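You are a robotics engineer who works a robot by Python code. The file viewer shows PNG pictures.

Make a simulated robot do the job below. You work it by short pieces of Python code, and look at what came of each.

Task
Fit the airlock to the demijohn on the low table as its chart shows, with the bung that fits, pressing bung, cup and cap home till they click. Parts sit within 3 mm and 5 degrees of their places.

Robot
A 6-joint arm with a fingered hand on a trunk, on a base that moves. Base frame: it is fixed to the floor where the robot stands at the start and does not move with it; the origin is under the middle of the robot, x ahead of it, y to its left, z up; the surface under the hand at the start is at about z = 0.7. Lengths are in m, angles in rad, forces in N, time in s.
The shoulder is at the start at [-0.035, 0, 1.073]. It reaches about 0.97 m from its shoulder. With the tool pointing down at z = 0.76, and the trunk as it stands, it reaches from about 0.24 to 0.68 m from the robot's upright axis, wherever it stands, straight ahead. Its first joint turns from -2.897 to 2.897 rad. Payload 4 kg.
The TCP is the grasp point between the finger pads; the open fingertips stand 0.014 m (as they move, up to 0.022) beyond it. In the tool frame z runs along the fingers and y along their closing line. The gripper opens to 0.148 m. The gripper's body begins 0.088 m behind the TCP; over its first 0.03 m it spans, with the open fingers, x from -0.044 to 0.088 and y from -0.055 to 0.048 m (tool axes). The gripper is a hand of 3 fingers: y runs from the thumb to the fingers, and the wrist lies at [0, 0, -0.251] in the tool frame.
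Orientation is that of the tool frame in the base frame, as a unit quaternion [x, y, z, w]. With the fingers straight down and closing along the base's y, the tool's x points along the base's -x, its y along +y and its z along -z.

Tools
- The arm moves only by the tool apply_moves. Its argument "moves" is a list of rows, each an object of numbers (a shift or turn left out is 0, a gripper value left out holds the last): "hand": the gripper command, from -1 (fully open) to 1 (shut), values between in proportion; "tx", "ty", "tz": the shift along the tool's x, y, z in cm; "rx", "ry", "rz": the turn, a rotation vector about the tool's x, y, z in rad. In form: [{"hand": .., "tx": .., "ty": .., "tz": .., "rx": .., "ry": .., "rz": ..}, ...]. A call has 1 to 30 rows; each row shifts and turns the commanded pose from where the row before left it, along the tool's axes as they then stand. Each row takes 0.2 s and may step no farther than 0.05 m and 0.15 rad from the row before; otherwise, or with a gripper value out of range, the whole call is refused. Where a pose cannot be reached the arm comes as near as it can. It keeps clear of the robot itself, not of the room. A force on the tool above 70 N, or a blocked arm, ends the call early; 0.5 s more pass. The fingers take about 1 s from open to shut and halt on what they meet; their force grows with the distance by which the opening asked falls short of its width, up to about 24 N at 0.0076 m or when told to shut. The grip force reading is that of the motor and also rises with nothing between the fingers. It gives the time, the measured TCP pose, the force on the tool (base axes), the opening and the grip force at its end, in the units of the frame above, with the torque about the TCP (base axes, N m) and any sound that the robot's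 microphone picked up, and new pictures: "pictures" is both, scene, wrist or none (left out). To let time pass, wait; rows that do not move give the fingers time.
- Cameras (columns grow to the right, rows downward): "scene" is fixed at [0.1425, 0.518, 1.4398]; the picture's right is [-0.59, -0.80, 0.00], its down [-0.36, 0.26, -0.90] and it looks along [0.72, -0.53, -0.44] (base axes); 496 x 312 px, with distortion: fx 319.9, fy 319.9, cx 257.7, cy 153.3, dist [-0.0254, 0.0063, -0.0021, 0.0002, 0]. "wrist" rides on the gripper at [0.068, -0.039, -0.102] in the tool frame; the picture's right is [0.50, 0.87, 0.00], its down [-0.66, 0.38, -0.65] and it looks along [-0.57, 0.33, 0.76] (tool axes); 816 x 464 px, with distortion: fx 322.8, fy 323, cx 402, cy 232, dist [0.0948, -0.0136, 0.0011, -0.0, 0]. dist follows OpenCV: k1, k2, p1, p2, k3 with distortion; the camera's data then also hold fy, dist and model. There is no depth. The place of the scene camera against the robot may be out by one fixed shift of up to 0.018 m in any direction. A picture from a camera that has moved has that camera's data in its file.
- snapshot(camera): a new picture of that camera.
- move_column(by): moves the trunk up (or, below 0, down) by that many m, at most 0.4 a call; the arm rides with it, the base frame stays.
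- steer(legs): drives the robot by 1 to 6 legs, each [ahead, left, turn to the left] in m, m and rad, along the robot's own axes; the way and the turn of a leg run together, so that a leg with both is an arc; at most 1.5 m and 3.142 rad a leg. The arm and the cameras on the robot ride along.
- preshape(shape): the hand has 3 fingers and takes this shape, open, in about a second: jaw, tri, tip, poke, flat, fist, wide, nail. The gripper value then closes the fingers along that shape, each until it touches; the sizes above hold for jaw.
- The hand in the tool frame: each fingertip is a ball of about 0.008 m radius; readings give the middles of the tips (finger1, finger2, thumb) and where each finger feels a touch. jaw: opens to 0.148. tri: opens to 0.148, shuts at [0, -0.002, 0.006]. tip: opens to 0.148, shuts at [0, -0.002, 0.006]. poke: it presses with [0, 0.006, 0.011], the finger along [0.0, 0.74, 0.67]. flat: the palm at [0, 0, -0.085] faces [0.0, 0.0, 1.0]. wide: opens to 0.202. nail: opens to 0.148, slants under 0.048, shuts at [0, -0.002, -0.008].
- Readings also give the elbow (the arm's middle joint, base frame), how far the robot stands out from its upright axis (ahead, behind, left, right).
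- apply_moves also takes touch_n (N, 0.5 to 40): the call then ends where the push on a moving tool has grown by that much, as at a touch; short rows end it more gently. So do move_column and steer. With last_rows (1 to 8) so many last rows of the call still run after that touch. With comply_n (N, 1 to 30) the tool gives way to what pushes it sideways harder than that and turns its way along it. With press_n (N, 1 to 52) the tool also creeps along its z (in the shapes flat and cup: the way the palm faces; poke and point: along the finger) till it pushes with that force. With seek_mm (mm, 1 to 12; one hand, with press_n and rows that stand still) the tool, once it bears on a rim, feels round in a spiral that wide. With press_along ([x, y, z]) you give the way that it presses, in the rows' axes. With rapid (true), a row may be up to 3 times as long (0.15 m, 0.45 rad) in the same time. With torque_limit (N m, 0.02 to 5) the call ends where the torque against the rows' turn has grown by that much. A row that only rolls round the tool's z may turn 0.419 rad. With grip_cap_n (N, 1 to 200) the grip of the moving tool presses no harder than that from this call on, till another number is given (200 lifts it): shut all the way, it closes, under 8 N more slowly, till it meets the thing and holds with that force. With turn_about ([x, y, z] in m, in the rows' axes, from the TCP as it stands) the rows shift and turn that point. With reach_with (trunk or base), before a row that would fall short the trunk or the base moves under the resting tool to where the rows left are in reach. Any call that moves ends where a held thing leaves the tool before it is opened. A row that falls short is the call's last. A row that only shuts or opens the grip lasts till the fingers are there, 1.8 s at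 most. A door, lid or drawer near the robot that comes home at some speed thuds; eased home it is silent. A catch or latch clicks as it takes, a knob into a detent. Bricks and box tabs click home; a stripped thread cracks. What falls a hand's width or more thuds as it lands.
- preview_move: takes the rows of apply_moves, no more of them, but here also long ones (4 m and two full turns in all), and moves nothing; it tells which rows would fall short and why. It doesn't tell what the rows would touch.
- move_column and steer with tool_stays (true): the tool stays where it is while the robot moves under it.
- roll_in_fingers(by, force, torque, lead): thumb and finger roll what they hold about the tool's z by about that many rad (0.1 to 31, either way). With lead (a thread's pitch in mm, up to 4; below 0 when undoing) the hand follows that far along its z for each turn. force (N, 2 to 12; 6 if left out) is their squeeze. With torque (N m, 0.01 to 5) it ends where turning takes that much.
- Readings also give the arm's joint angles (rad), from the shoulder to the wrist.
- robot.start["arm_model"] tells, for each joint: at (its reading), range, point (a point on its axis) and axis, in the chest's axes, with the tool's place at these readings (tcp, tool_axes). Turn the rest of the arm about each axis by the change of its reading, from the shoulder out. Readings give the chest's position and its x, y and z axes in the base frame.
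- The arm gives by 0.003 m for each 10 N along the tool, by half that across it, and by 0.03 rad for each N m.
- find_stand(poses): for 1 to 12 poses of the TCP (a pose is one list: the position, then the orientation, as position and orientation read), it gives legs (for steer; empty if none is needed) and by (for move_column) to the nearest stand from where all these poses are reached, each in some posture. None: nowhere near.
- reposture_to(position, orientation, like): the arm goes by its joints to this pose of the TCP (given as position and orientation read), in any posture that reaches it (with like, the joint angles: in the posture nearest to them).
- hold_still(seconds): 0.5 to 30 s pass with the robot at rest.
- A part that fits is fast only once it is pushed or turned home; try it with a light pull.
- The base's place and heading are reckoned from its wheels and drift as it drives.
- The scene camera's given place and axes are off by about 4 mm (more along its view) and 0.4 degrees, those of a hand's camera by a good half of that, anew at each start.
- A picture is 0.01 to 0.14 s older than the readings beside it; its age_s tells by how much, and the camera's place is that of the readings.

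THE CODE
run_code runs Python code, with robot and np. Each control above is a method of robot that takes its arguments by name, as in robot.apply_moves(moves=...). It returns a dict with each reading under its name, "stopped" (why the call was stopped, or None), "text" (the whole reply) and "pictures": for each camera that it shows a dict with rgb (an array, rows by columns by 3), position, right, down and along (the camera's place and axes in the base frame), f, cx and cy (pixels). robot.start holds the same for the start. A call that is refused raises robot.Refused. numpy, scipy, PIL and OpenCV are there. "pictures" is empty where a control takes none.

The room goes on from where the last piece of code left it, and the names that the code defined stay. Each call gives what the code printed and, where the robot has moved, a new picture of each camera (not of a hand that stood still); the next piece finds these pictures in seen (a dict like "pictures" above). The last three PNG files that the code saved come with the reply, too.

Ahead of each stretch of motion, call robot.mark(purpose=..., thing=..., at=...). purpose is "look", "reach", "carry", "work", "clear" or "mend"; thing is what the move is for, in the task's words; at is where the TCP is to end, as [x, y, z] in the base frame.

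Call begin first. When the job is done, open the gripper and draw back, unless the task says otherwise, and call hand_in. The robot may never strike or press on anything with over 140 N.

Request:
begin()

```text
The code runs in /workdir/runs/start0.
clock: 0.0
position: [0.4511, 0.042, 1.0544]
orientation: [0.0, 1.0, 0.001, 0.0]
force: [-0.6, 0.2, -1.2]
moment: [0.03, -0.05, 0.01]
grip_width: 0.1478
gripper_force: 0.0
shape: jaw
fingertips: [[0.0718, 0.0405, 0.006], [-0.0703, 0.0413, 0.0058], [-0.0005, -0.0823, 0.006]]
joint angles: [-0.093, 0.159, 0.0, 1.672, -0.017, 1.141, -1.473]
elbow: [0.1216, 0.0116, 1.4151]
trunk travel left (down, up): [-0.225, 0.092]
robot x, y, heading: [-0.0007, -0.0009, 0.003]
stands out: [0.533, 0.302, 0.337, 0.26]
chest position: [-0.0639, -0.0001, 1.0777]
chest axes: [[0.9857, 0.0, -0.1686], [0.0, 1.0, 0.0], [0.1686, 0.0, 0.9857]]
at 0 s; pictures: scene, wrist
```

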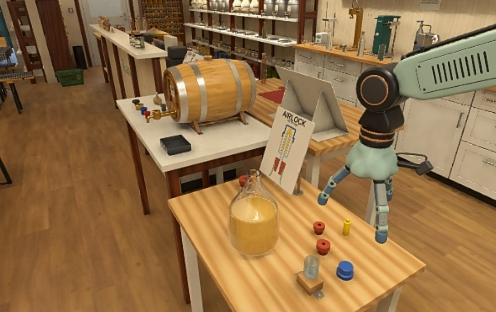

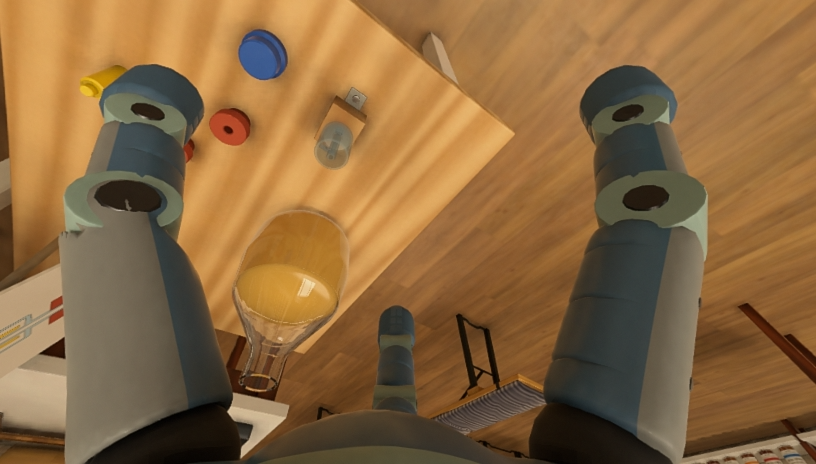

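```python
import numpy as np, cv2
from PIL import Image
print(robot.start.keys())
for k,v in robot.start.items():
    if k!='pictures': print(k, v)
for c,p in robot.start['pictures'].items():
    print(c,{k:v for k,v in p.items() if k!='rgb'})
def save(img,name,box=None,s=1):
    if box is not None:
        x0,y0,x1,y1=box; img=img[y0:y1,x0:x1]
    im=cv2.resize(img,None,fx=s,fy=s,interpolation=cv2.INTER_CUBIC)
    Image.fromarray(im).save(name)
P0=robot.start['pictures']
save(P0['scene']['rgb'],'a.png',(200,90,400,312),5)
save(P0['scene']['rgb'],'b.png',(250,100,330,200),10)
save(P0['wrist']['rgb'],'c.png',(0,0,420,420),3)
```

```text
dict_keys(['stopped', 'text', 'clock', 'position', 'orientation', 'force', 'moment', 'grip_width', 'gripper_force', 'shape', 'fingertips', 'joint angles', 'elbow', 'trunk travel left (down, up)', 'robot x, y, heading', 'stands out', 'chest position', 'chest axes', 'pictures', 'arm_model'])
stopped None
text clock: 0.0
position: [0.4511, 0.042, 1.0544]
orientation: [0.0, 1.0, 0.001, 0.0]
force: [-0.6, 0.2, -1.2]
moment: [0.03, -0.05, 0.01]
grip_width: 0.1478
gripper_force: 0.0
shape: jaw
fingertips: [[0.0718, 0.0405, 0.006], [-0.0703, 0.0413, 0.0058], [-0.0005, -0.0823, 0.006]]
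joint angles: [-0.093, 0.159, 0.0, 1.672, -0.017, 1.141, -1.473]
elbow: [0.1216, 0.0116, 1.4151]
trunk travel left (down, up): [-0.225, 0.092]
robot x, y, heading: [-0.0007, -0.0009, 0.003]
stands out: [0.533, 0.302, 0.337, 0.26]
chest position: [-0.0639, -0.0001, 1.0777]
chest axes: [[0.9857, 0.0, -0.1686], [0.0, 1.0, 0.0], [0.1686, 0.0, 0.9857]]
clock 0.0
position [0.4511, 0.042, 1.0544]
orientation [0.0, 1.0, 0.001, 0.0]
force [-0.6, 0.2, -1.2]
moment [0.03, -0.05, 0.01]
grip_width 0.1478
gripper_force 0.0
shape jaw
fingertips [[0.0718, 0.0405, 0.006], [-0.0703, 0.0413, 0.0058], [-0.0005, -0.0823, 0.006]]
joint angles [-0.093, 0.159, 0.0, 1.672, -0.017, 1.141, -1.473]
elbow [0.1216, 0.0116, 1.4151]
trunk travel left (down, up) [-0.225, 0.092]
robot x, y, heading [-0.0007, -0.0009, 0.003]
stands out [0.533, 0.302, 0.337, 0.26]
chest position [-0.0639, -0.0001, 1.0777]
chest axes [[0.9857, 0.0, -0.1686], [0.0, 1.0, 0.0], [0.1686, 0.0, 0.9857]]
arm_model {'at': [-0.0925, 0.15935, 0.0, 1.67133, -0.0171, 1.14197, -1.47236], 'range': [[-2.86234, 2.86234], [-1.46608, 2.05949], [0.0, 0.0], [0.03491, 2.56563], [-2.86234, 2.86234], [-2.00713, 2.00713], [-3.00197, 3.00197]], 'point': [[0.03, 0.0, -0.1675], [0.03, 0.0, 0.0], [0.0477, 0.0016, 0.1109], [0.1265, 0.009, 0.3636], [0.2427, 0.0197, 0.3719], [0.4688, 0.0407, 0.3115], [0.4806, 0.0407, 0.2425]], 'axis': [[0.0, 0.0, -1.0], [-0.0924, 0.9957, 0.0], [0.0, 0.0, 0.0], [-0.0924, 0.9957, 0.0], [0.9623, 0.0893, -0.257], [-0.0968, 0.9952, -0.0166], [0.1688, 0.0, -0.9856]], 'slides': [False, False, False, False, False, False, False], 'tcp': [0.5111, 0.0407, 0.0644], 'tool_axes': [[-0.9856, 0.0001, -0.1688], [0.0001, 1.0, 0.0], [0.1688, 0.0, -0.9856]]}
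scene {'position': array([0.1425, 0.518 , 1.4398]), 'right': array([-0.5941, -0.8044,  0.    ]), 'down': array([-0.3575,  0.264 , -0.8958]), 'along': array([ 0.7206, -0.5322, -0.4444]), 'f': 319.9, 'cx': 257.7, 'cy': 153.3, 'fy': 319.9, 'dist': array([-0.0254,  0.0063, -0.0021,  0.0002,  0.    ]), 'model': 'radial', 'age_s': 0.13}
wrist {'position': array([0.3818, 0.0018, 1.1567]), 'right': array([-4.995e-01,  8.664e-01,  6.000e-04]), 'down': array([0.6559, 0.3776, 0.6536]), 'along': array([ 0.5659,  0.3269, -0.7569]), 'f': 322.8, 'cx': 402.0, 'cy': 232.0, 'fy': 323.0, 'dist': array([ 0.0948, -0.0136,  0.0011, -0.    ,  0.    ]), 'model': 'radial', 'age_s': 0.135}
at 0 s; pictures: a.png, b.png, c.png
```

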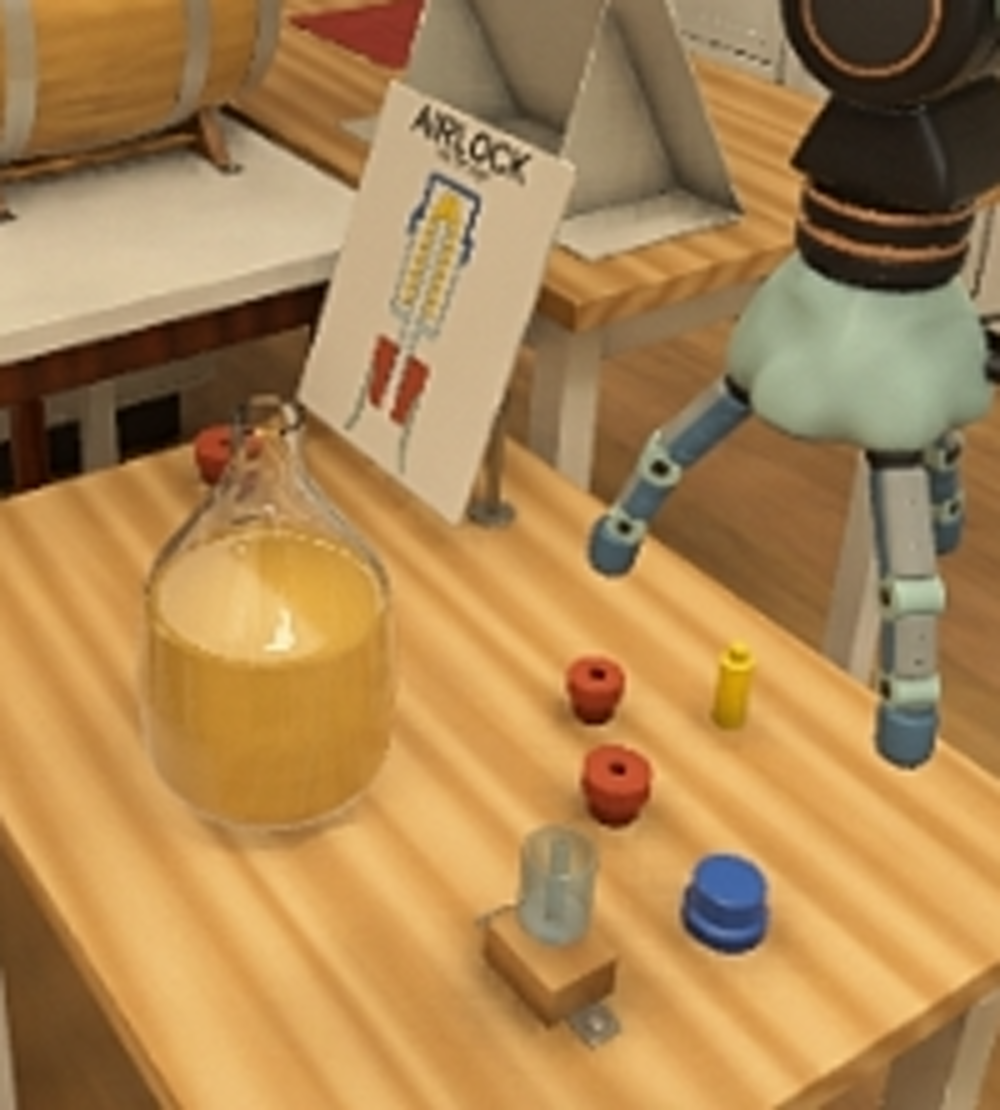

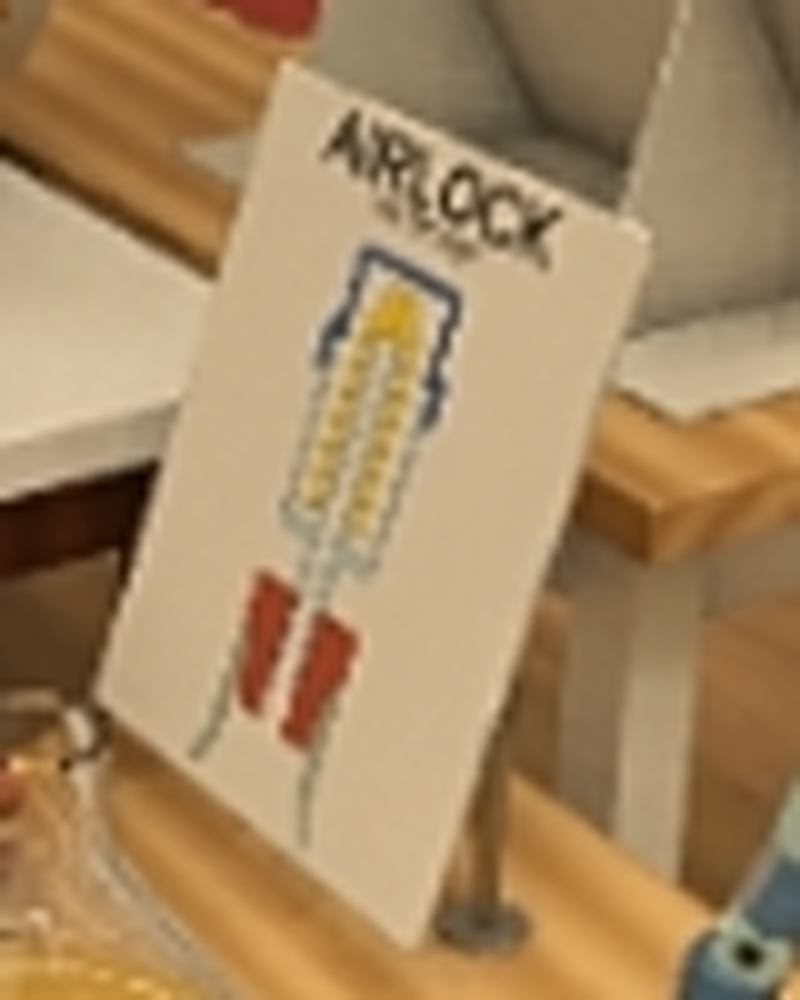

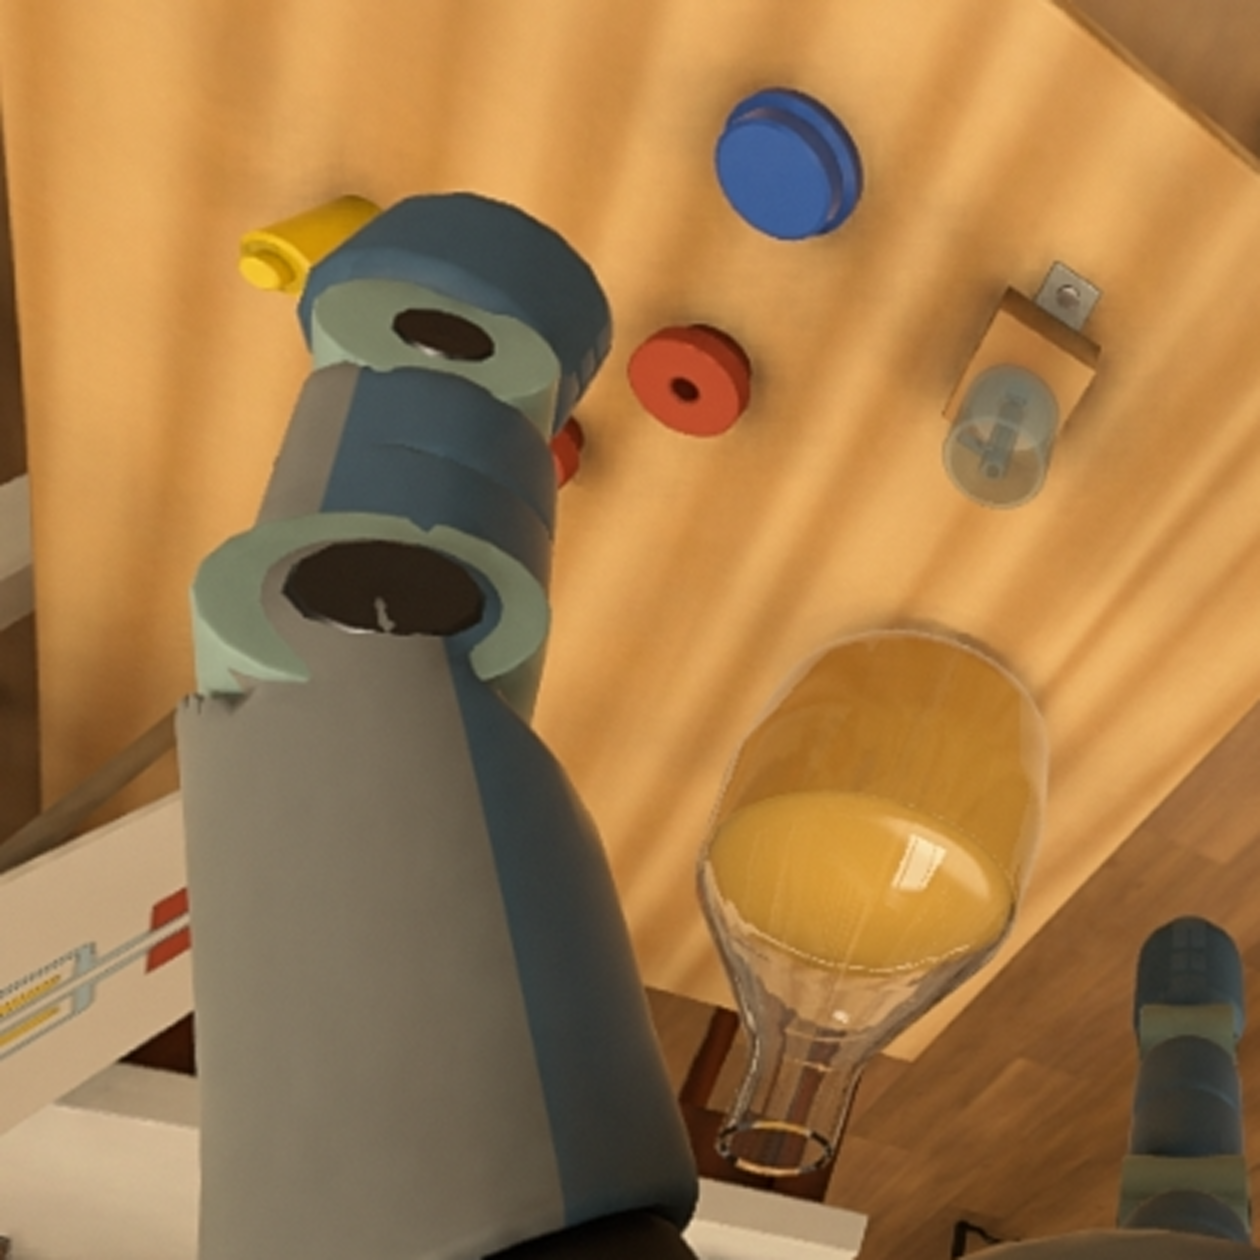

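```python
from scipy.spatial.transform import Rotation as R
def K(p): return np.array([[p['f'],0,p['cx']],[0,p['fy'],p['cy']],[0,0,1.]])
def ray(p,uv):
    n=cv2.undistortPointsIter(np.array([[uv]],float),K(p),np.array(p['dist'],float),None,None,(3,100,1e-10))[0,0]
    d=n[0]*p['right']+n[1]*p['down']+p['along']
    return np.array(p['position']),d/np.linalg.norm(d)
def proj(p,X):
    X=np.atleast_2d(X)-p['position']
    c=np.stack([X@p['right'],X@p['down'],X@p['along']],1)
    return cv2.projectPoints(c,np.zeros(3),np.zeros(3),K(p),np.array(p['dist'],float))[0][:,0]
def onz(p,uv,z):
    o,d=ray(p,uv); return o+d*(z-o[2])/d[2]
def tri(*obs):
    A=np.zeros((3,3));b=np.zeros(3);rs=[]
    for p,uv in obs:
        o,d=ray(p,uv);M=np.eye(3)-np.outer(d,d);A+=M;b+=M@o;rs.append((o,M))
    X=np.linalg.solve(A,b)
    return X,[round(float(np.linalg.norm(M@(X-o))),4) for o,M in rs]
np.set_printoptions(precision=4,suppress=True)
S0,W0=P0['scene'],P0['wrist']
def sc(x,y): return (200+(x+.5)/5-.5,90+(y+.5)/5-.5)
def wr(x,y): return ((x+.5)/3-.5,(y+.5)/3-.5)
for n,a,b in [('bungA top',sc(617,768),wr(685,388)),('cap top',sc(729,880),wr(776,178)),('float top',sc(738,650),wr(261,270)),('cup top',sc(560,846),wr(995,462)),('neck',sc(268,412),wr(776,1148)),('screw',sc(596,1024),wr(1068,295)),('corner',(168,200.5),(303,353)),('corner2',(426,265.5),(515,131))]:
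    print(n,tri((S0,a),(W0,b)))
print(onz(S0,sc(596,674),0.73),onz(S0,sc(225,442),0.73))
save(S0['rgb'],'a.png',(225,160,285,210),16)
save(S0['rgb'],'b.png',(290,210,365,305),12)
save(W0['rgb'],'c.png',(215,330,315,410),10)
```

```text
bungA top (array([ 0.6419, -0.1011,  0.7482]), [0.0047, 0.0047])
cap top (array([ 0.5445, -0.0903,  0.7393]), [0.0054, 0.0054])
float top (array([ 0.652 , -0.2226,  0.778 ]), [0.0054, 0.0054])
cup top (array([0.5762, 0.0198, 0.8051]), [0.0037, 0.0037])
neck (array([0.7987, 0.0496, 0.9781]), [0.0011, 0.0011])
screw (array([0.5378, 0.0226, 0.7067]), [0.0058, 0.0058])
corner (array([1.2031, 0.1789, 0.7094]), [0.0025, 0.0025])
corner2 (array([0.3482, 0.0519, 1.0385]), [0.0566, 0.0566])
[ 0.7231 -0.1732  0.73  ] [ 1.1338 -0.1437  0.73  ]
at 0 s; pictures: a.png, b.png, c.png
```

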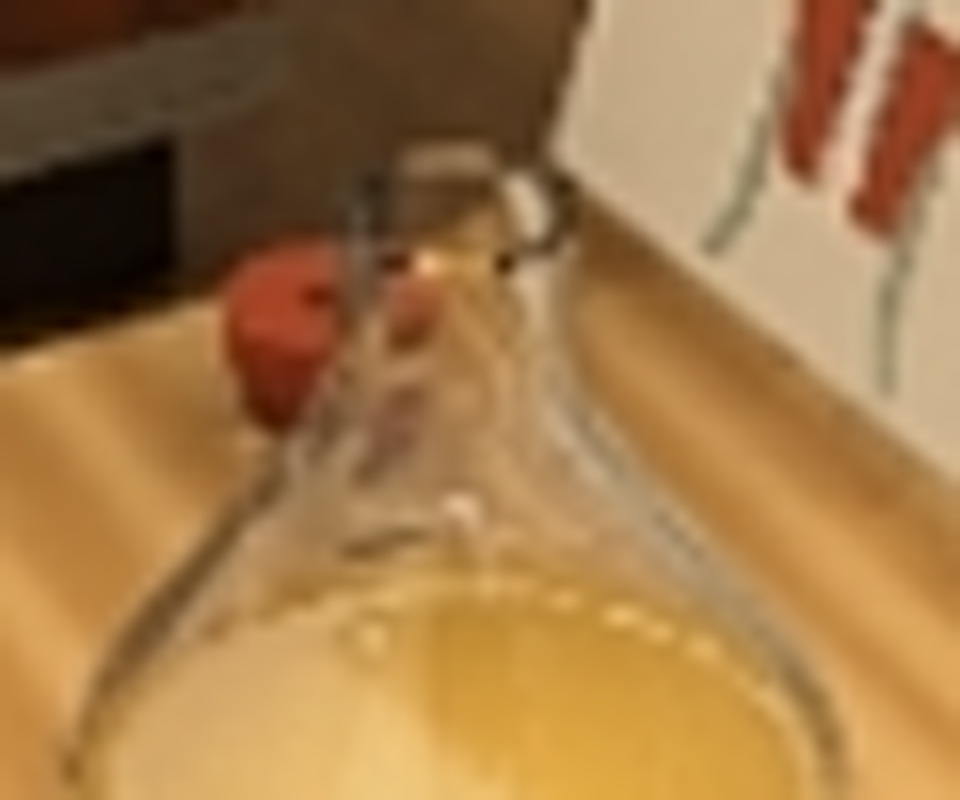

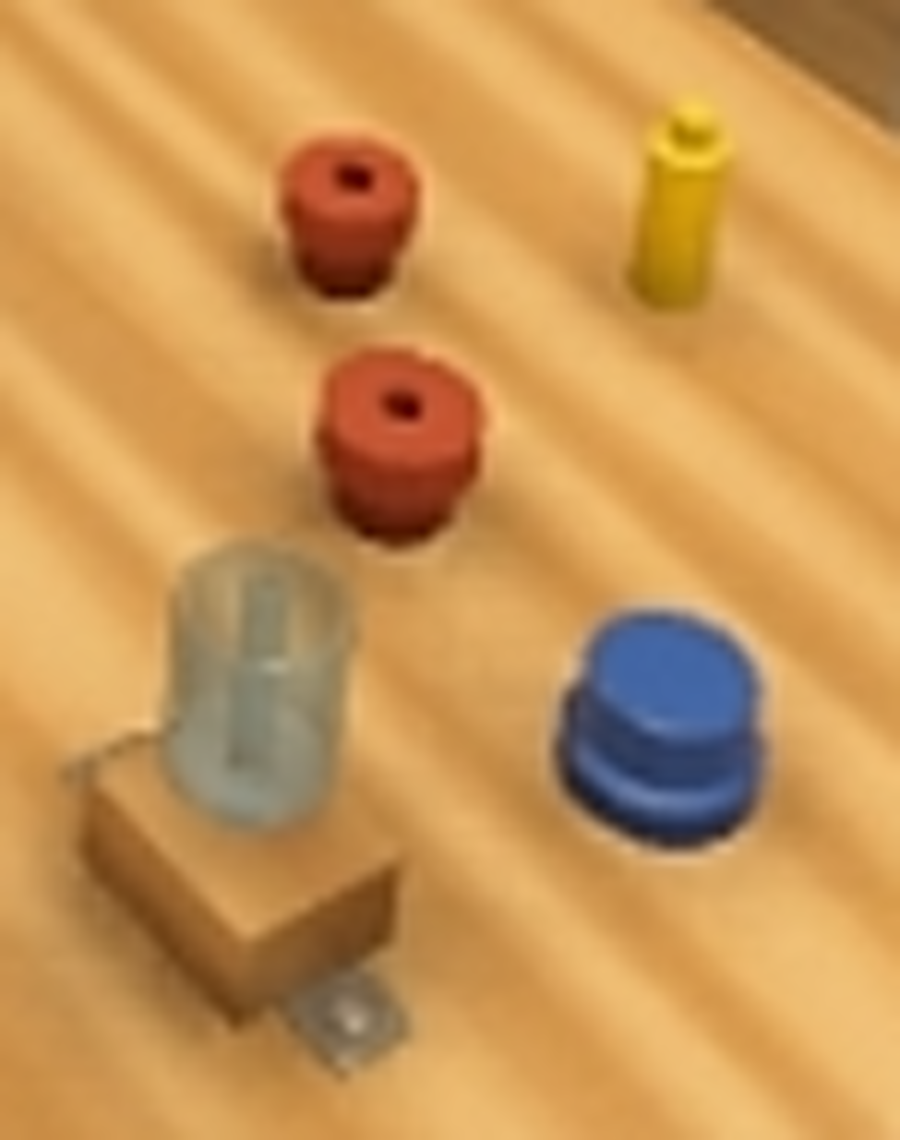

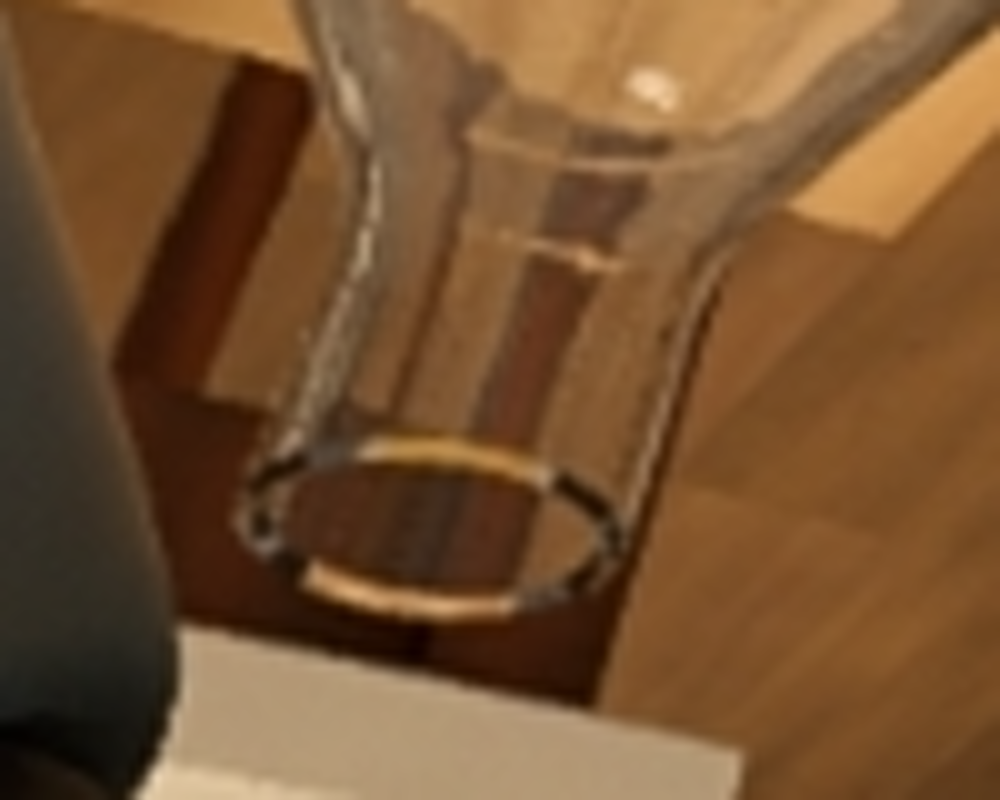

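```python
def cz(box,s): return lambda x,y:(box[0]+(x+.5)/s-.5,box[1]+(y+.5)/s-.5)
def fitc(P):
    P=np.array(P)[:,:2];A=np.c_[2*P,np.ones(len(P))];s=np.linalg.lstsq(A,(P**2).sum(1),rcond=None)[0]
    r=np.sqrt(s[2]+s[0]**2+s[1]**2);return s[:2],2*r,np.linalg.norm(P-s[:2],axis=1)-r
f=cz((215,330),10)
mid=[(258,515),(290,470),(370,448),(450,450),(545,478),(600,520),(612,550),(580,582),(510,604),(420,606),(310,577),(268,545)]
print('neck mid',fitc([onz(W0,f(*q),0.978) for q in mid]))
for q in [(238,515),(280,517),(595,545),(630,548)]: print(onz(W0,f(*q),0.978))
for q in [(168,200.5),(426,265.5),(300,178),(230,312),(380,300)]: print('S',onz(S0,q,0.707))
for q in [(515,131),(303,353),(352,0),(14,270),(2,30)]: print('W',onz(W0,q,0.707))
save(W0['rgb'],'a.png',(195,15,305,160),8)
save(W0['rgb'],'b.png',(295,75,385,180),10)
save(W0['rgb'],'c.png',(0,260,90,380),9)
```

```text
neck mid (array([0.7969, 0.0494]), np.float64(0.038758739133963584), array([-0.0006, -0.0002,  0.0004,  0.0005, -0.0002, -0.0003,  0.0002,
       -0.0003, -0.0001,  0.0004,  0.0004, -0.0001]))
[0.8025 0.0293 0.978 ]
[0.801  0.0335 0.978 ]
[0.7926 0.0665 0.978 ]
[0.7916 0.0703 0.978 ]
S [1.2023 0.1793 0.707 ]
S [ 0.4093 -0.3141  0.707 ]
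S [ 1.0189 -0.364   0.707 ]
S [0.6295 0.2474 0.707 ]
S [ 0.4196 -0.0957  0.707 ]
W [0.4724 0.2407 0.707 ]
W [1.2128 0.1801 0.707 ]
W [ 0.4517 -0.0214  0.707 ]
W [ 1.1553 -0.3797  0.707 ]
W [ 0.6824 -0.3378  0.707 ]
at 0 s; pictures: a.png, b.png, c.png
```

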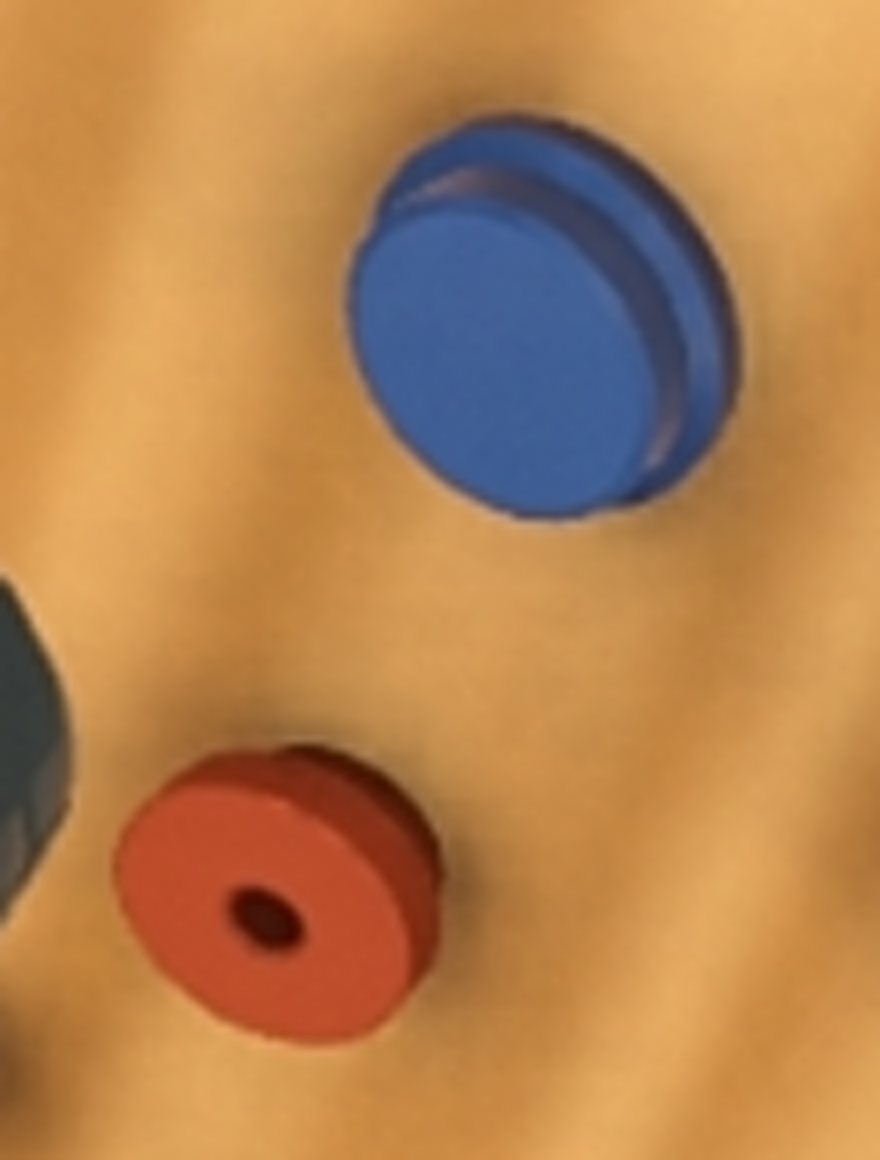

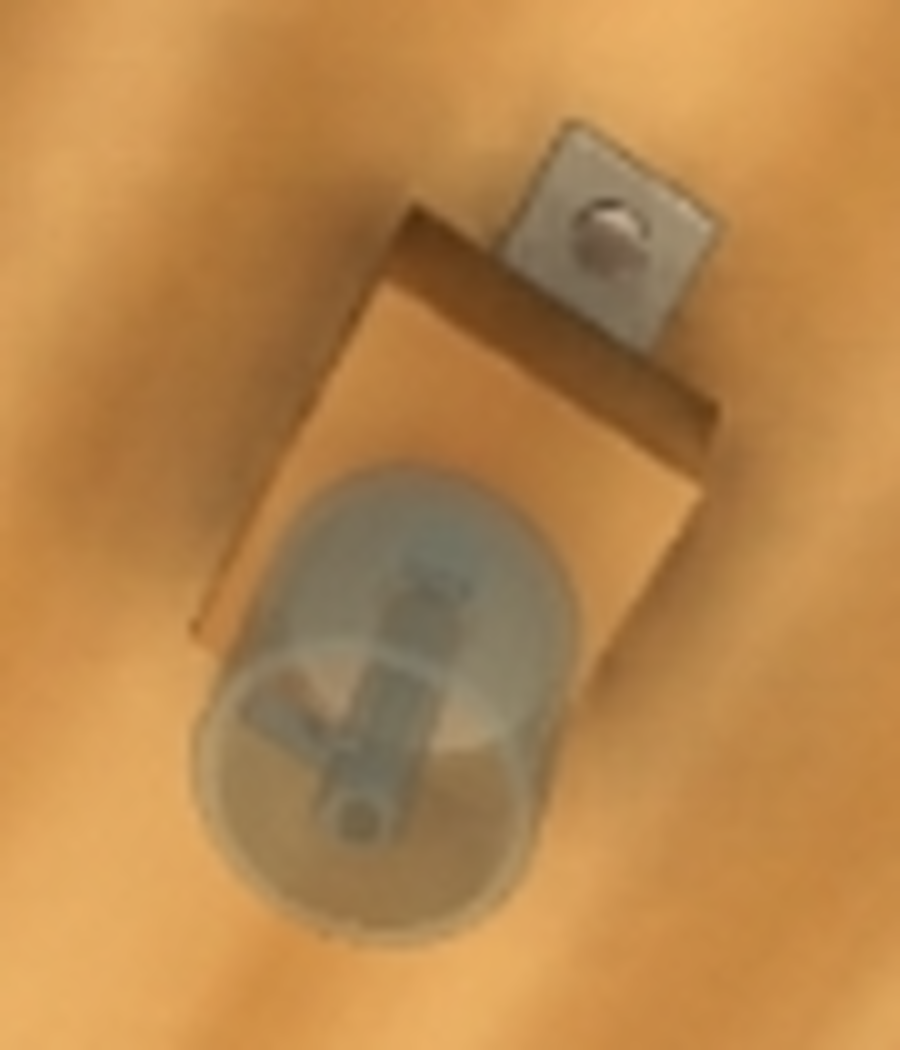

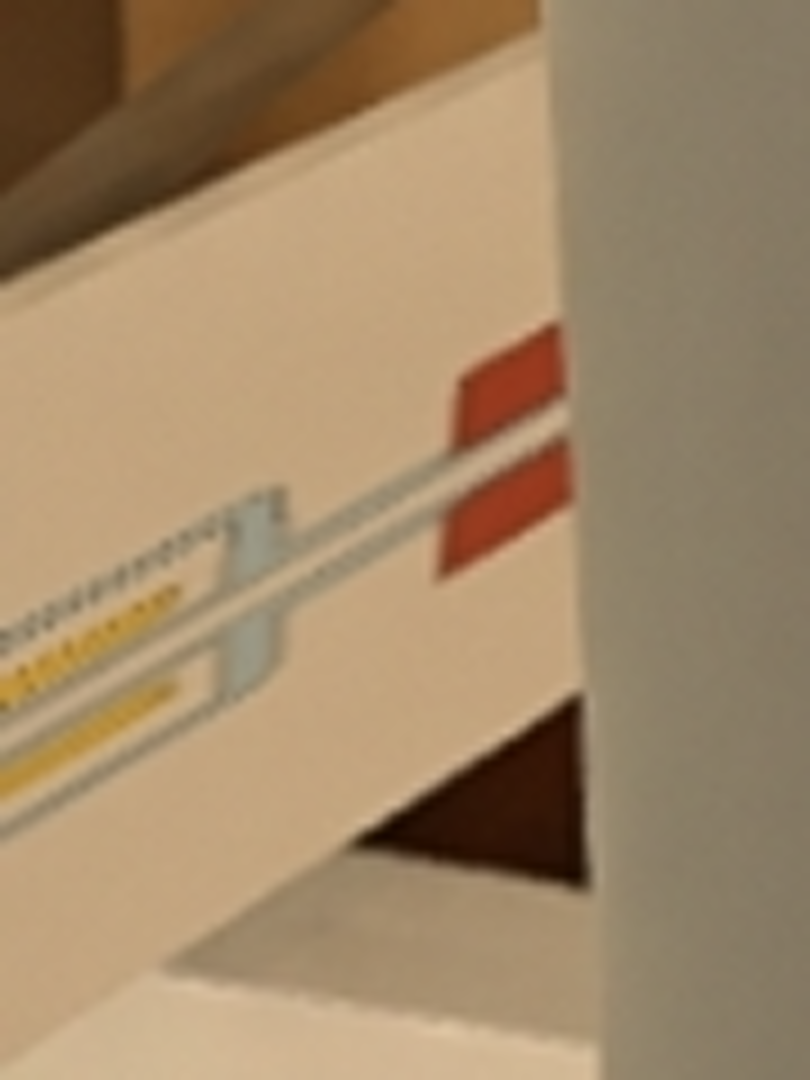

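```python
f=cz((195,15),8)
A=[(113,870),(135,810),(200,782),(300,805),(375,875),(408,950),(390,1020),(330,1045),(200,1005),(140,940)]
for z in (0.74,0.748): print('A top',z,fitc([onz(W0,f(*q),z) for q in A]), onz(W0,f(266,918),z))
print('A hole',fitc([onz(W0,f(*q),0.745) for q in [(228,905),(255,885),(295,905),(305,935),(280,952),(242,935)]]))
C=[(347,310),(370,235),(450,203),(560,240),(640,340),(655,420),(625,495),(550,520),(440,475),(375,390)]
print('cap top',fitc([onz(W0,f(*q),0.739) for q in C]))
print('cap skirt',fitc([onz(W0,f(*q),0.707) for q in [(450,130),(520,112),(620,150),(710,250),(742,360),(720,440)]]))
print('A bottom',fitc([onz(W0,f(*q),0.707) for q in [(280,748),(310,744),(360,760),(410,800),(438,850),(443,885)]]))
f=cz((295,75),10)
print('cup top',fitc([onz(W0,f(*q),0.805) for q in [(193,770),(230,675),(340,638),(470,680),(535,800),(500,900),(390,947),(250,890)]]),onz(W0,f(360,820),0.805))
down=[0,1,0,0]
for pos in ([0.797,0.05,1.0],[0.797,0.05,1.18],[0.642,-0.1,0.74],[0.72,-0.17,0.74],[0.652,-0.22,0.77],[0.545,-0.09,0.73]):
    r=robot.find_stand(poses=[pos+down]); print(pos,r['text'])
r=robot.find_stand(poses=[p+down for p in ([0.797,0.05,1.0],[0.797,0.05,1.18],[0.642,-0.1,0.74],[0.652,-0.22,0.77],[0.545,-0.09,0.73],[0.576,0.02,0.79])]); print(r)
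```

```text
A top 0.74 (array([ 0.6535, -0.1037]), np.float64(0.04351227400931184), array([ 0.0001, -0.0001,  0.0001,  0.0005, -0.0005, -0.0003,  0.0003,
        0.0001,  0.0001, -0.0004])) [ 0.6533 -0.1035  0.74  ]
A top 0.748 (array([ 0.6483, -0.1017]), np.float64(0.04267690517784105), array([ 0.0001, -0.0001,  0.0001,  0.0005, -0.0005, -0.0003,  0.0003,
        0.0001,  0.0001, -0.0004])) [ 0.6481 -0.1015  0.748 ]
A hole (array([ 0.6501, -0.1021]), np.float64(0.01118260729088739), array([ 0.    , -0.0001,  0.0001, -0.    , -0.0001,  0.0001]))
cap top (array([ 0.552 , -0.0897]), np.float64(0.040027152765259255), array([ 0.0006,  0.0003, -0.0005, -0.0001,  0.0001,  0.0001,  0.0002,
       -0.0001, -0.0001, -0.0004]))
cap skirt (array([ 0.5524, -0.0902]), np.float64(0.04922437654143886), array([-0.0001,  0.0002, -0.0001, -0.0001,  0.0001, -0.    ]))
A bottom (array([ 0.6547, -0.104 ]), np.float64(0.03310581863569554), array([-0.0002,  0.0002,  0.0001, -0.0001, -0.0002,  0.0002]))
cup top (array([0.5813, 0.0204]), np.float64(0.03976909859684514), array([-0.    ,  0.    , -0.0004,  0.0004, -0.    , -0.0003,  0.0001,
        0.0001])) [0.5845 0.0209 0.805 ]
[0.797, 0.05, 1.0] legs: [[0.225, 0.075, 0.0]]
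by: 0.0
[0.797, 0.05, 1.18] legs: [[0.825, 0.45, 0.0]]
by: 0.0
[0.642, -0.1, 0.74] legs: [[0.15, 0.0, 0.0]]
by: 0.0
[0.72, -0.17, 0.74] legs: [[0.225, 0.0, 0.0]]
by: 0.0
[0.652, -0.22, 0.77] legs: [[0.15, -0.075, 0.0]]
by: 0.0
[0.545, -0.09, 0.73] legs: [[0.075, 0.0, 0.0]]
by: 0.0
{'stopped': None, 'text': 'legs: [[0.825, 0.375, 0.0], [0.0, 0.0, -0.262]]\nby: 0.0', 'legs': [[0.825, 0.375, 0.0], [0.0, 0.0, -0.262]], 'by': 0.0, 'pictures': {}}
at 0 s; pictures: scene, wrist
```

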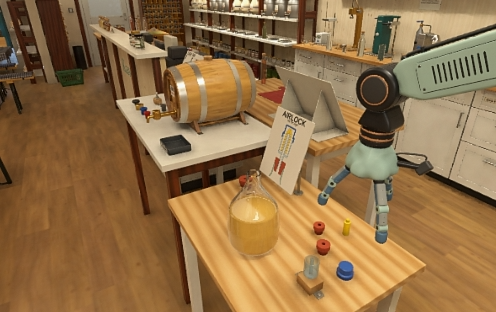

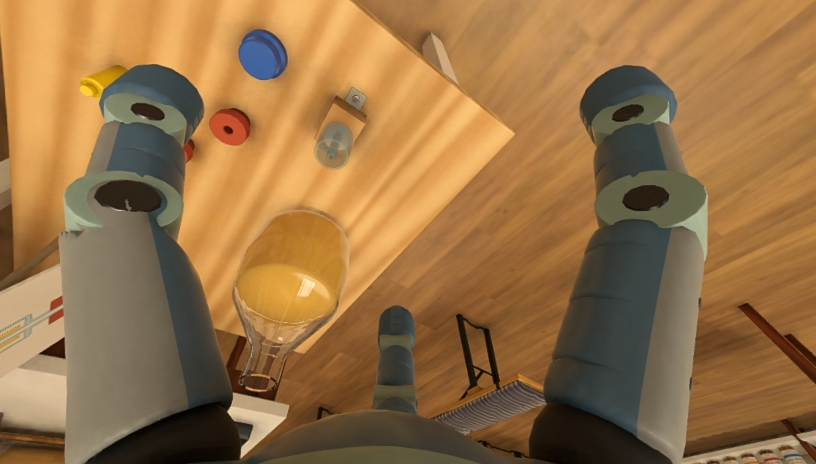

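```python
import time
t=time.time()
for z in (0.74,1.0,1.05,1.1,1.13,1.16,1.2):
    for x in (0.5,0.55,0.6,0.65,0.7,0.75,0.8,0.85):
        r=robot.find_stand(poses=[[x,0.05,z]+down]); print(z,x,r.get('legs'),r.get('by'))
    if time.time()-t>100: break
print(time.time()-t)
```

```text
0.74 0.5 [] 0.0
0.74 0.55 [[0.075, 0.0, 0.0]] 0.0
0.74 0.6 [[0.075, 0.0, 0.0]] 0.0
0.74 0.65 [[0.15, 0.0, 0.0]] 0.0
0.74 0.7 [[0.225, 0.0, 0.0]] 0.0
0.74 0.75 [[0.225, 0.0, 0.0]] 0.0
0.74 0.8 [[0.225, 0.075, 0.0]] 0.0
0.74 0.85 [[0.6, 0.525, 0.0]] 0.0
1.0 0.5 [] 0.0
1.0 0.55 [[0.075, 0.0, 0.0]] 0.0
1.0 0.6 [[0.15, 0.0, 0.0]] 0.0
1.0 0.65 [[0.15, 0.0, 0.0]] 0.0
1.0 0.7 [[0.225, 0.0, 0.0]] 0.0
1.0 0.75 [[0.225, 0.075, 0.0]] 0.0
1.0 0.8 [[0.225, 0.075, 0.0]] 0.0
1.0 0.85 [[0.6, 0.525, 0.0]] 0.0
1.05 0.5 [] 0.0
1.05 0.55 [[0.075, 0.0, 0.0]] 0.0
1.05 0.6 [[0.15, 0.0, 0.0]] 0.0
1.05 0.65 [[0.15, 0.0, 0.0]] 0.0
1.05 0.7 [[0.225, 0.0, 0.0]] 0.0
1.05 0.75 [[0.225, 0.075, 0.0]] 0.0
1.05 0.8 [[0.6, 0.525, 0.0]] 0.0
1.05 0.85 [[0.675, 0.525, 0.0]] 0.0
1.1 0.5 [[0.075, 0.0, 0.0]] 0.0
1.1 0.55 [[0.075, 0.0, 0.0]] 0.0
1.1 0.6 [[0.15, 0.0, 0.0]] 0.0
1.1 0.65 [[0.225, 0.0, 0.0]] 0.0
1.1 0.7 [[0.225, 0.075, 0.0]] 0.0
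1.1 0.75 [[0.225, 0.075, 0.0]] 0.0
1.1 0.8 [[0.675, 0.525, 0.0]] 0.0
1.1 0.85 [[0.75, 0.45, 0.0]] 0.0
1.13 0.5 [[0.075, 0.0, 0.0]] 0.0
1.13 0.55 [[0.15, 0.0, 0.0]] 0.0
1.13 0.6 [[0.15, 0.0, 0.0]] 0.0
1.13 0.65 [[0.225, 0.0, 0.0]] 0.0
1.13 0.7 [[0.225, 0.075, 0.0]] 0.0
1.13 0.75 [[0.225, 0.0, 0.0]] 0.0
1.13 0.8 [[0.675, 0.525, 0.0]] 0.0
1.13 0.85 [[0.75, 0.45, 0.0]] 0.0
1.16 0.5 [[0.075, 0.0, 0.0]] 0.0
1.16 0.55 [[0.15, 0.0, 0.0]] 0.0
1.16 0.6 [[0.225, 0.0, 0.0]] 0.0
1.16 0.65 [[0.225, 0.0, 0.0]] 0.0
1.16 0.7 [[0.225, 0.075, 0.0]] 0.0
1.16 0.75 [[0.225, 0.0, 0.0]] 0.0
1.16 0.8 [[0.825, 0.45, 0.0]] 0.0
1.16 0.85 [[0.75, 0.45, 0.0]] 0.0
1.2 0.5 [[0.15, 0.0, 0.0]] 0.0
1.2 0.55 [[0.15, 0.0, 0.0]] 0.0
1.2 0.6 [[0.225, 0.0, 0.0]] 0.0
1.2 0.65 [[0.225, 0.075, 0.0]] 0.0
1.2 0.7 [[0.225, 0.075, 0.0]] 0.0
1.2 0.75 [[0.825, 0.45, 0.0]] 0.0
1.2 0.8 [[0.825, 0.45, 0.0]] 0.0
1.2 0.85 [[0.75, 0.45, 0.0]] 0.0
24.061429500579834
at 0 s; pictures: scene, wrist
```

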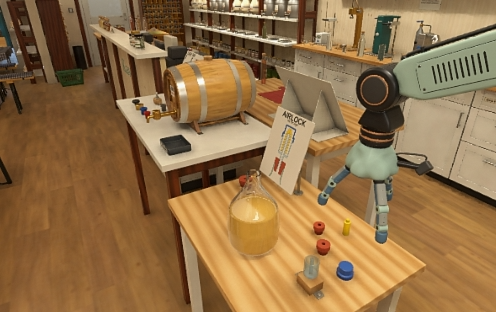

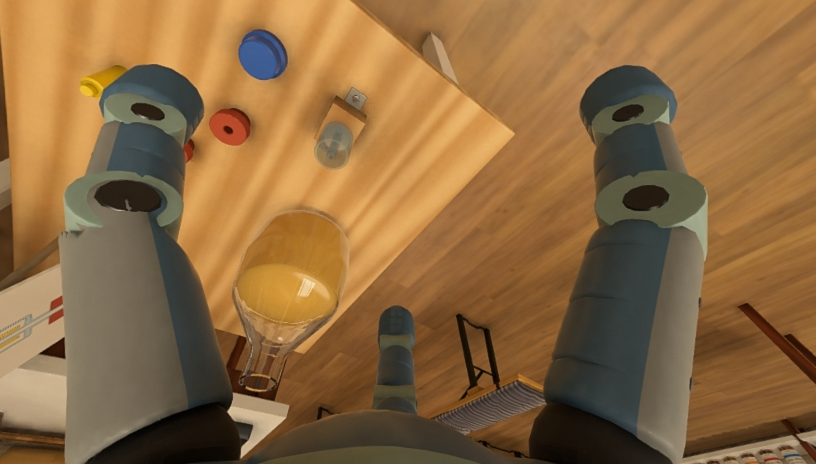

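```python
st=robot.start
def row_to(p0,q0,p1,q1=None):
    R0=R.from_quat(q0); d=R0.inv().apply(np.array(p1)-np.array(p0))*100
    rv=(R0.inv()*R.from_quat(q1)).as_rotvec() if q1 is not None else np.zeros(3)
    return dict(tx=d[0],ty=d[1],tz=d[2],rx=rv[0],ry=rv[1],rz=rv[2])
for x in (0.53,0.55,0.57,0.6):
    for z in (1.0,1.08,1.12,1.15,1.18,1.21):
        r=robot.preview_move(moves=[row_to(st['position'],st['orientation'],[x,0.0,z],down)])
        print(x,z,r['text'].replace('\n',' | '))
```

```text
0.53 1.0 every row is in reach | fingertips at the last pose, as now bent (base frame): [[0.458, 0.04, 0.995], [0.6, 0.04, 0.995], [0.529, -0.083, 0.995]]
0.53 1.08 every row is in reach | fingertips at the last pose, as now bent (base frame): [[0.458, 0.04, 1.075], [0.6, 0.04, 1.075], [0.529, -0.083, 1.075]]
0.53 1.12 every row is in reach | fingertips at the last pose, as now bent (base frame): [[0.458, 0.04, 1.115], [0.6, 0.04, 1.115], [0.529, -0.083, 1.115]]
0.53 1.15 every row is in reach | fingertips at the last pose, as now bent (base frame): [[0.458, 0.04, 1.145], [0.6, 0.04, 1.145], [0.529, -0.083, 1.145]]
0.53 1.18 every row is in reach | fingertips at the last pose, as now bent (base frame): [[0.458, 0.04, 1.175], [0.6, 0.04, 1.175], [0.529, -0.083, 1.175]]
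0.53 1.21 every row is in reach | fingertips at the last pose, as now bent (base frame): [[0.458, 0.04, 1.205], [0.6, 0.04, 1.205], [0.529, -0.083, 1.205]]
0.55 1.0 every row is in reach | fingertips at the last pose, as now bent (base frame): [[0.478, 0.04, 0.995], [0.62, 0.04, 0.995], [0.549, -0.083, 0.995]]
0.55 1.08 every row is in reach | fingertips at the last pose, as now bent (base frame): [[0.478, 0.04, 1.075], [0.62, 0.04, 1.075], [0.549, -0.083, 1.075]]
0.55 1.12 every row is in reach | fingertips at the last pose, as now bent (base frame): [[0.478, 0.04, 1.115], [0.62, 0.04, 1.115], [0.549, -0.083, 1.115]]
0.55 1.15 every row is in reach | fingertips at the last pose, as now bent (base frame): [[0.478, 0.04, 1.145], [0.62, 0.04, 1.145], [0.549, -0.083, 1.145]]
0.55 1.18 every row is in reach | fingertips at the last pose, as now bent (base frame): [[0.478, 0.04, 1.175], [0.62, 0.04, 1.175], [0.549, -0.083, 1.175]]
0.55 1.21 every row is in reach | fingertips at the last pose, as now bent (base frame): [[0.478, 0.04, 1.205], [0.62, 0.04, 1.205], [0.549, -0.083, 1.205]]
0.57 1.0 every row is in reach | fingertips at the last pose, as now bent (base frame): [[0.498, 0.04, 0.995], [0.64, 0.04, 0.995], [0.569, -0.083, 0.995]]
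0.57 1.08 every row is in reach | fingertips at the last pose, as now bent (base frame): [[0.498, 0.04, 1.075], [0.64, 0.04, 1.075], [0.569, -0.083, 1.075]]
0.57 1.12 every row is in reach | fingertips at the last pose, as now bent (base frame): [[0.498, 0.04, 1.115], [0.64, 0.04, 1.115], [0.569, -0.083, 1.115]]
0.57 1.15 every row is in reach | fingertips at the last pose, as now bent (base frame): [[0.498, 0.04, 1.145], [0.64, 0.04, 1.145], [0.569, -0.083, 1.145]]
0.57 1.18 every row is in reach | fingertips at the last pose, as now bent (base frame): [[0.498, 0.04, 1.175], [0.64, 0.04, 1.175], [0.569, -0.083, 1.175]]
0.57 1.21 every row is in reach | fingertips at the last pose, as now bent (base frame): [[0.498, 0.04, 1.205], [0.64, 0.04, 1.205], [0.569, -0.083, 1.205]]
0.6 1.0 every row is in reach | fingertips at the last pose, as now bent (base frame): [[0.528, 0.04, 0.995], [0.67, 0.04, 0.995], [0.599, -0.083, 0.995]]
0.6 1.08 every row is in reach | fingertips at the last pose, as now bent (base frame): [[0.528, 0.04, 1.075], [0.67, 0.04, 1.075], [0.599, -0.083, 1.075]]
0.6 1.12 every row is in reach | fingertips at the last pose, as now bent (base frame): [[0.528, 0.04, 1.115], [0.67, 0.04, 1.115], [0.599, -0.083, 1.115]]
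0.6 1.15 every row is in reach | fingertips at the last pose, as now bent (base frame): [[0.528, 0.04, 1.145], [0.67, 0.04, 1.145], [0.599, -0.083, 1.145]]
0.6 1.18 would fall short: row 1 (row 1: the arm is stretched; short by 0.004 m and 0.0 rad; the last pose is in reach with the trunk moved by 0.05 m; with reach_with the robot looks for a place from which the rows are in reach) | fingertips at the last pose, as now bent (base frame): [[0.528, 0.04, 1.175], [0.67, 0.04, 1.175], [0.599, -0.083, 1.175]]
0.6 1.21 would fall short: row 1 (row 1: joint 5 at its end (1 is at the shoulder); short by 0.019 m and 0.0 rad; the last pose is in reach with the trunk moved by 0.05 m; with reach_with the robot looks for a place from which the rows are in reach) | fingertips at the last pose, as now bent (base frame): [[0.528, 0.04, 1.205], [0.67, 0.04, 1.205], [0.599, -0.083, 1.205]]
at 0 s; pictures: scene, wrist
```

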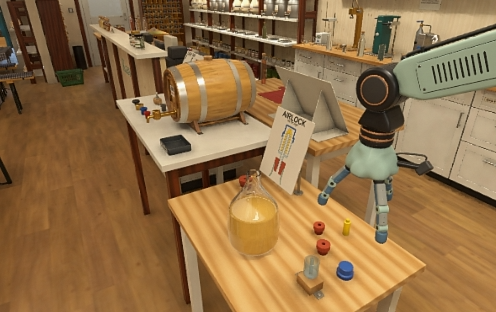

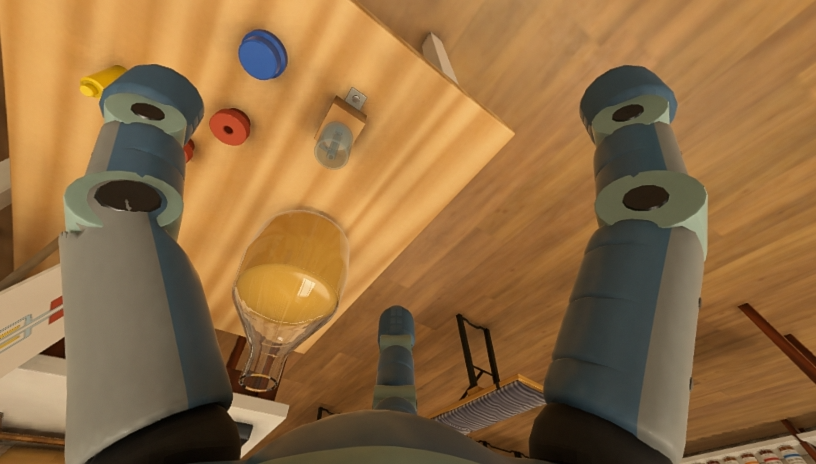

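```python
robot.mark(purpose="reach",thing="bung",at=[0.676,0.055,1.054])
r=robot.steer(legs=[[0.225,0.015,0.0]])
print(r['text'])
st=r
W1=robot.snapshot(camera='wrist')['pictures']['wrist']
S1=r['pictures']['scene']
print({k:v for k,v in W1.items() if k!='rgb'})
print({k:v for k,v in S1.items() if k!='rgb'})
save(W1['rgb'],'a.png',None,2)
```

```text
clock: 2.0
position: [0.67, 0.0574, 1.0549]
orientation: [-0.001, 1.0, 0.001, 0.0]
force: [-0.7, 0.3, -0.3]
moment: [0.03, 0.0, 0.01]
grip_width: 0.1478
gripper_force: 0.0
shape: jaw
fingertips: [[0.0718, 0.0405, 0.006], [-0.0703, 0.0413, 0.0058], [-0.0005, -0.0823, 0.006]]
joint angles: [-0.093, 0.159, 0.0, 1.672, -0.017, 1.141, -1.473]
elbow: [0.342, 0.0273, 1.4142]
trunk travel left (down, up): [-0.225, 0.092]
robot x, y, heading: [0.2177, 0.0176, 0.003]
stands out: [0.534, 0.302, 0.337, 0.26]
chest position: [0.1558, 0.0158, 1.0768]
chest axes: [[0.9856, 0.0022, -0.1691], [-0.0023, 1.0, 0.0001], [0.1691, 0.0003, 0.9856]]
{'position': array([0.6022, 0.0167, 1.1559]), 'right': array([-0.5029,  0.8644,  0.001 ]), 'down': array([0.6554, 0.3806, 0.6524]), 'along': array([ 0.5635,  0.3288, -0.7579]), 'f': 322.8, 'cx': 402.0, 'cy': 232.0, 'fy': 323.0, 'dist': array([ 0.0948, -0.0136,  0.0011, -0.    ,  0.    ]), 'model': 'radial', 'age_s': 0.113}
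{'position': array([0.1425, 0.518 , 1.4398]), 'right': array([-0.5941, -0.8044,  0.    ]), 'down': array([-0.3575,  0.264 , -0.8958]), 'along': array([ 0.7206, -0.5322, -0.4444]), 'f': 319.9, 'cx': 257.7, 'cy': 153.3, 'fy': 319.9, 'dist': array([-0.0254,  0.0063, -0.0021,  0.0002,  0.    ]), 'model': 'radial', 'age_s': 0.107}
at 2 s; pictures: scene, wrist, a.png
```

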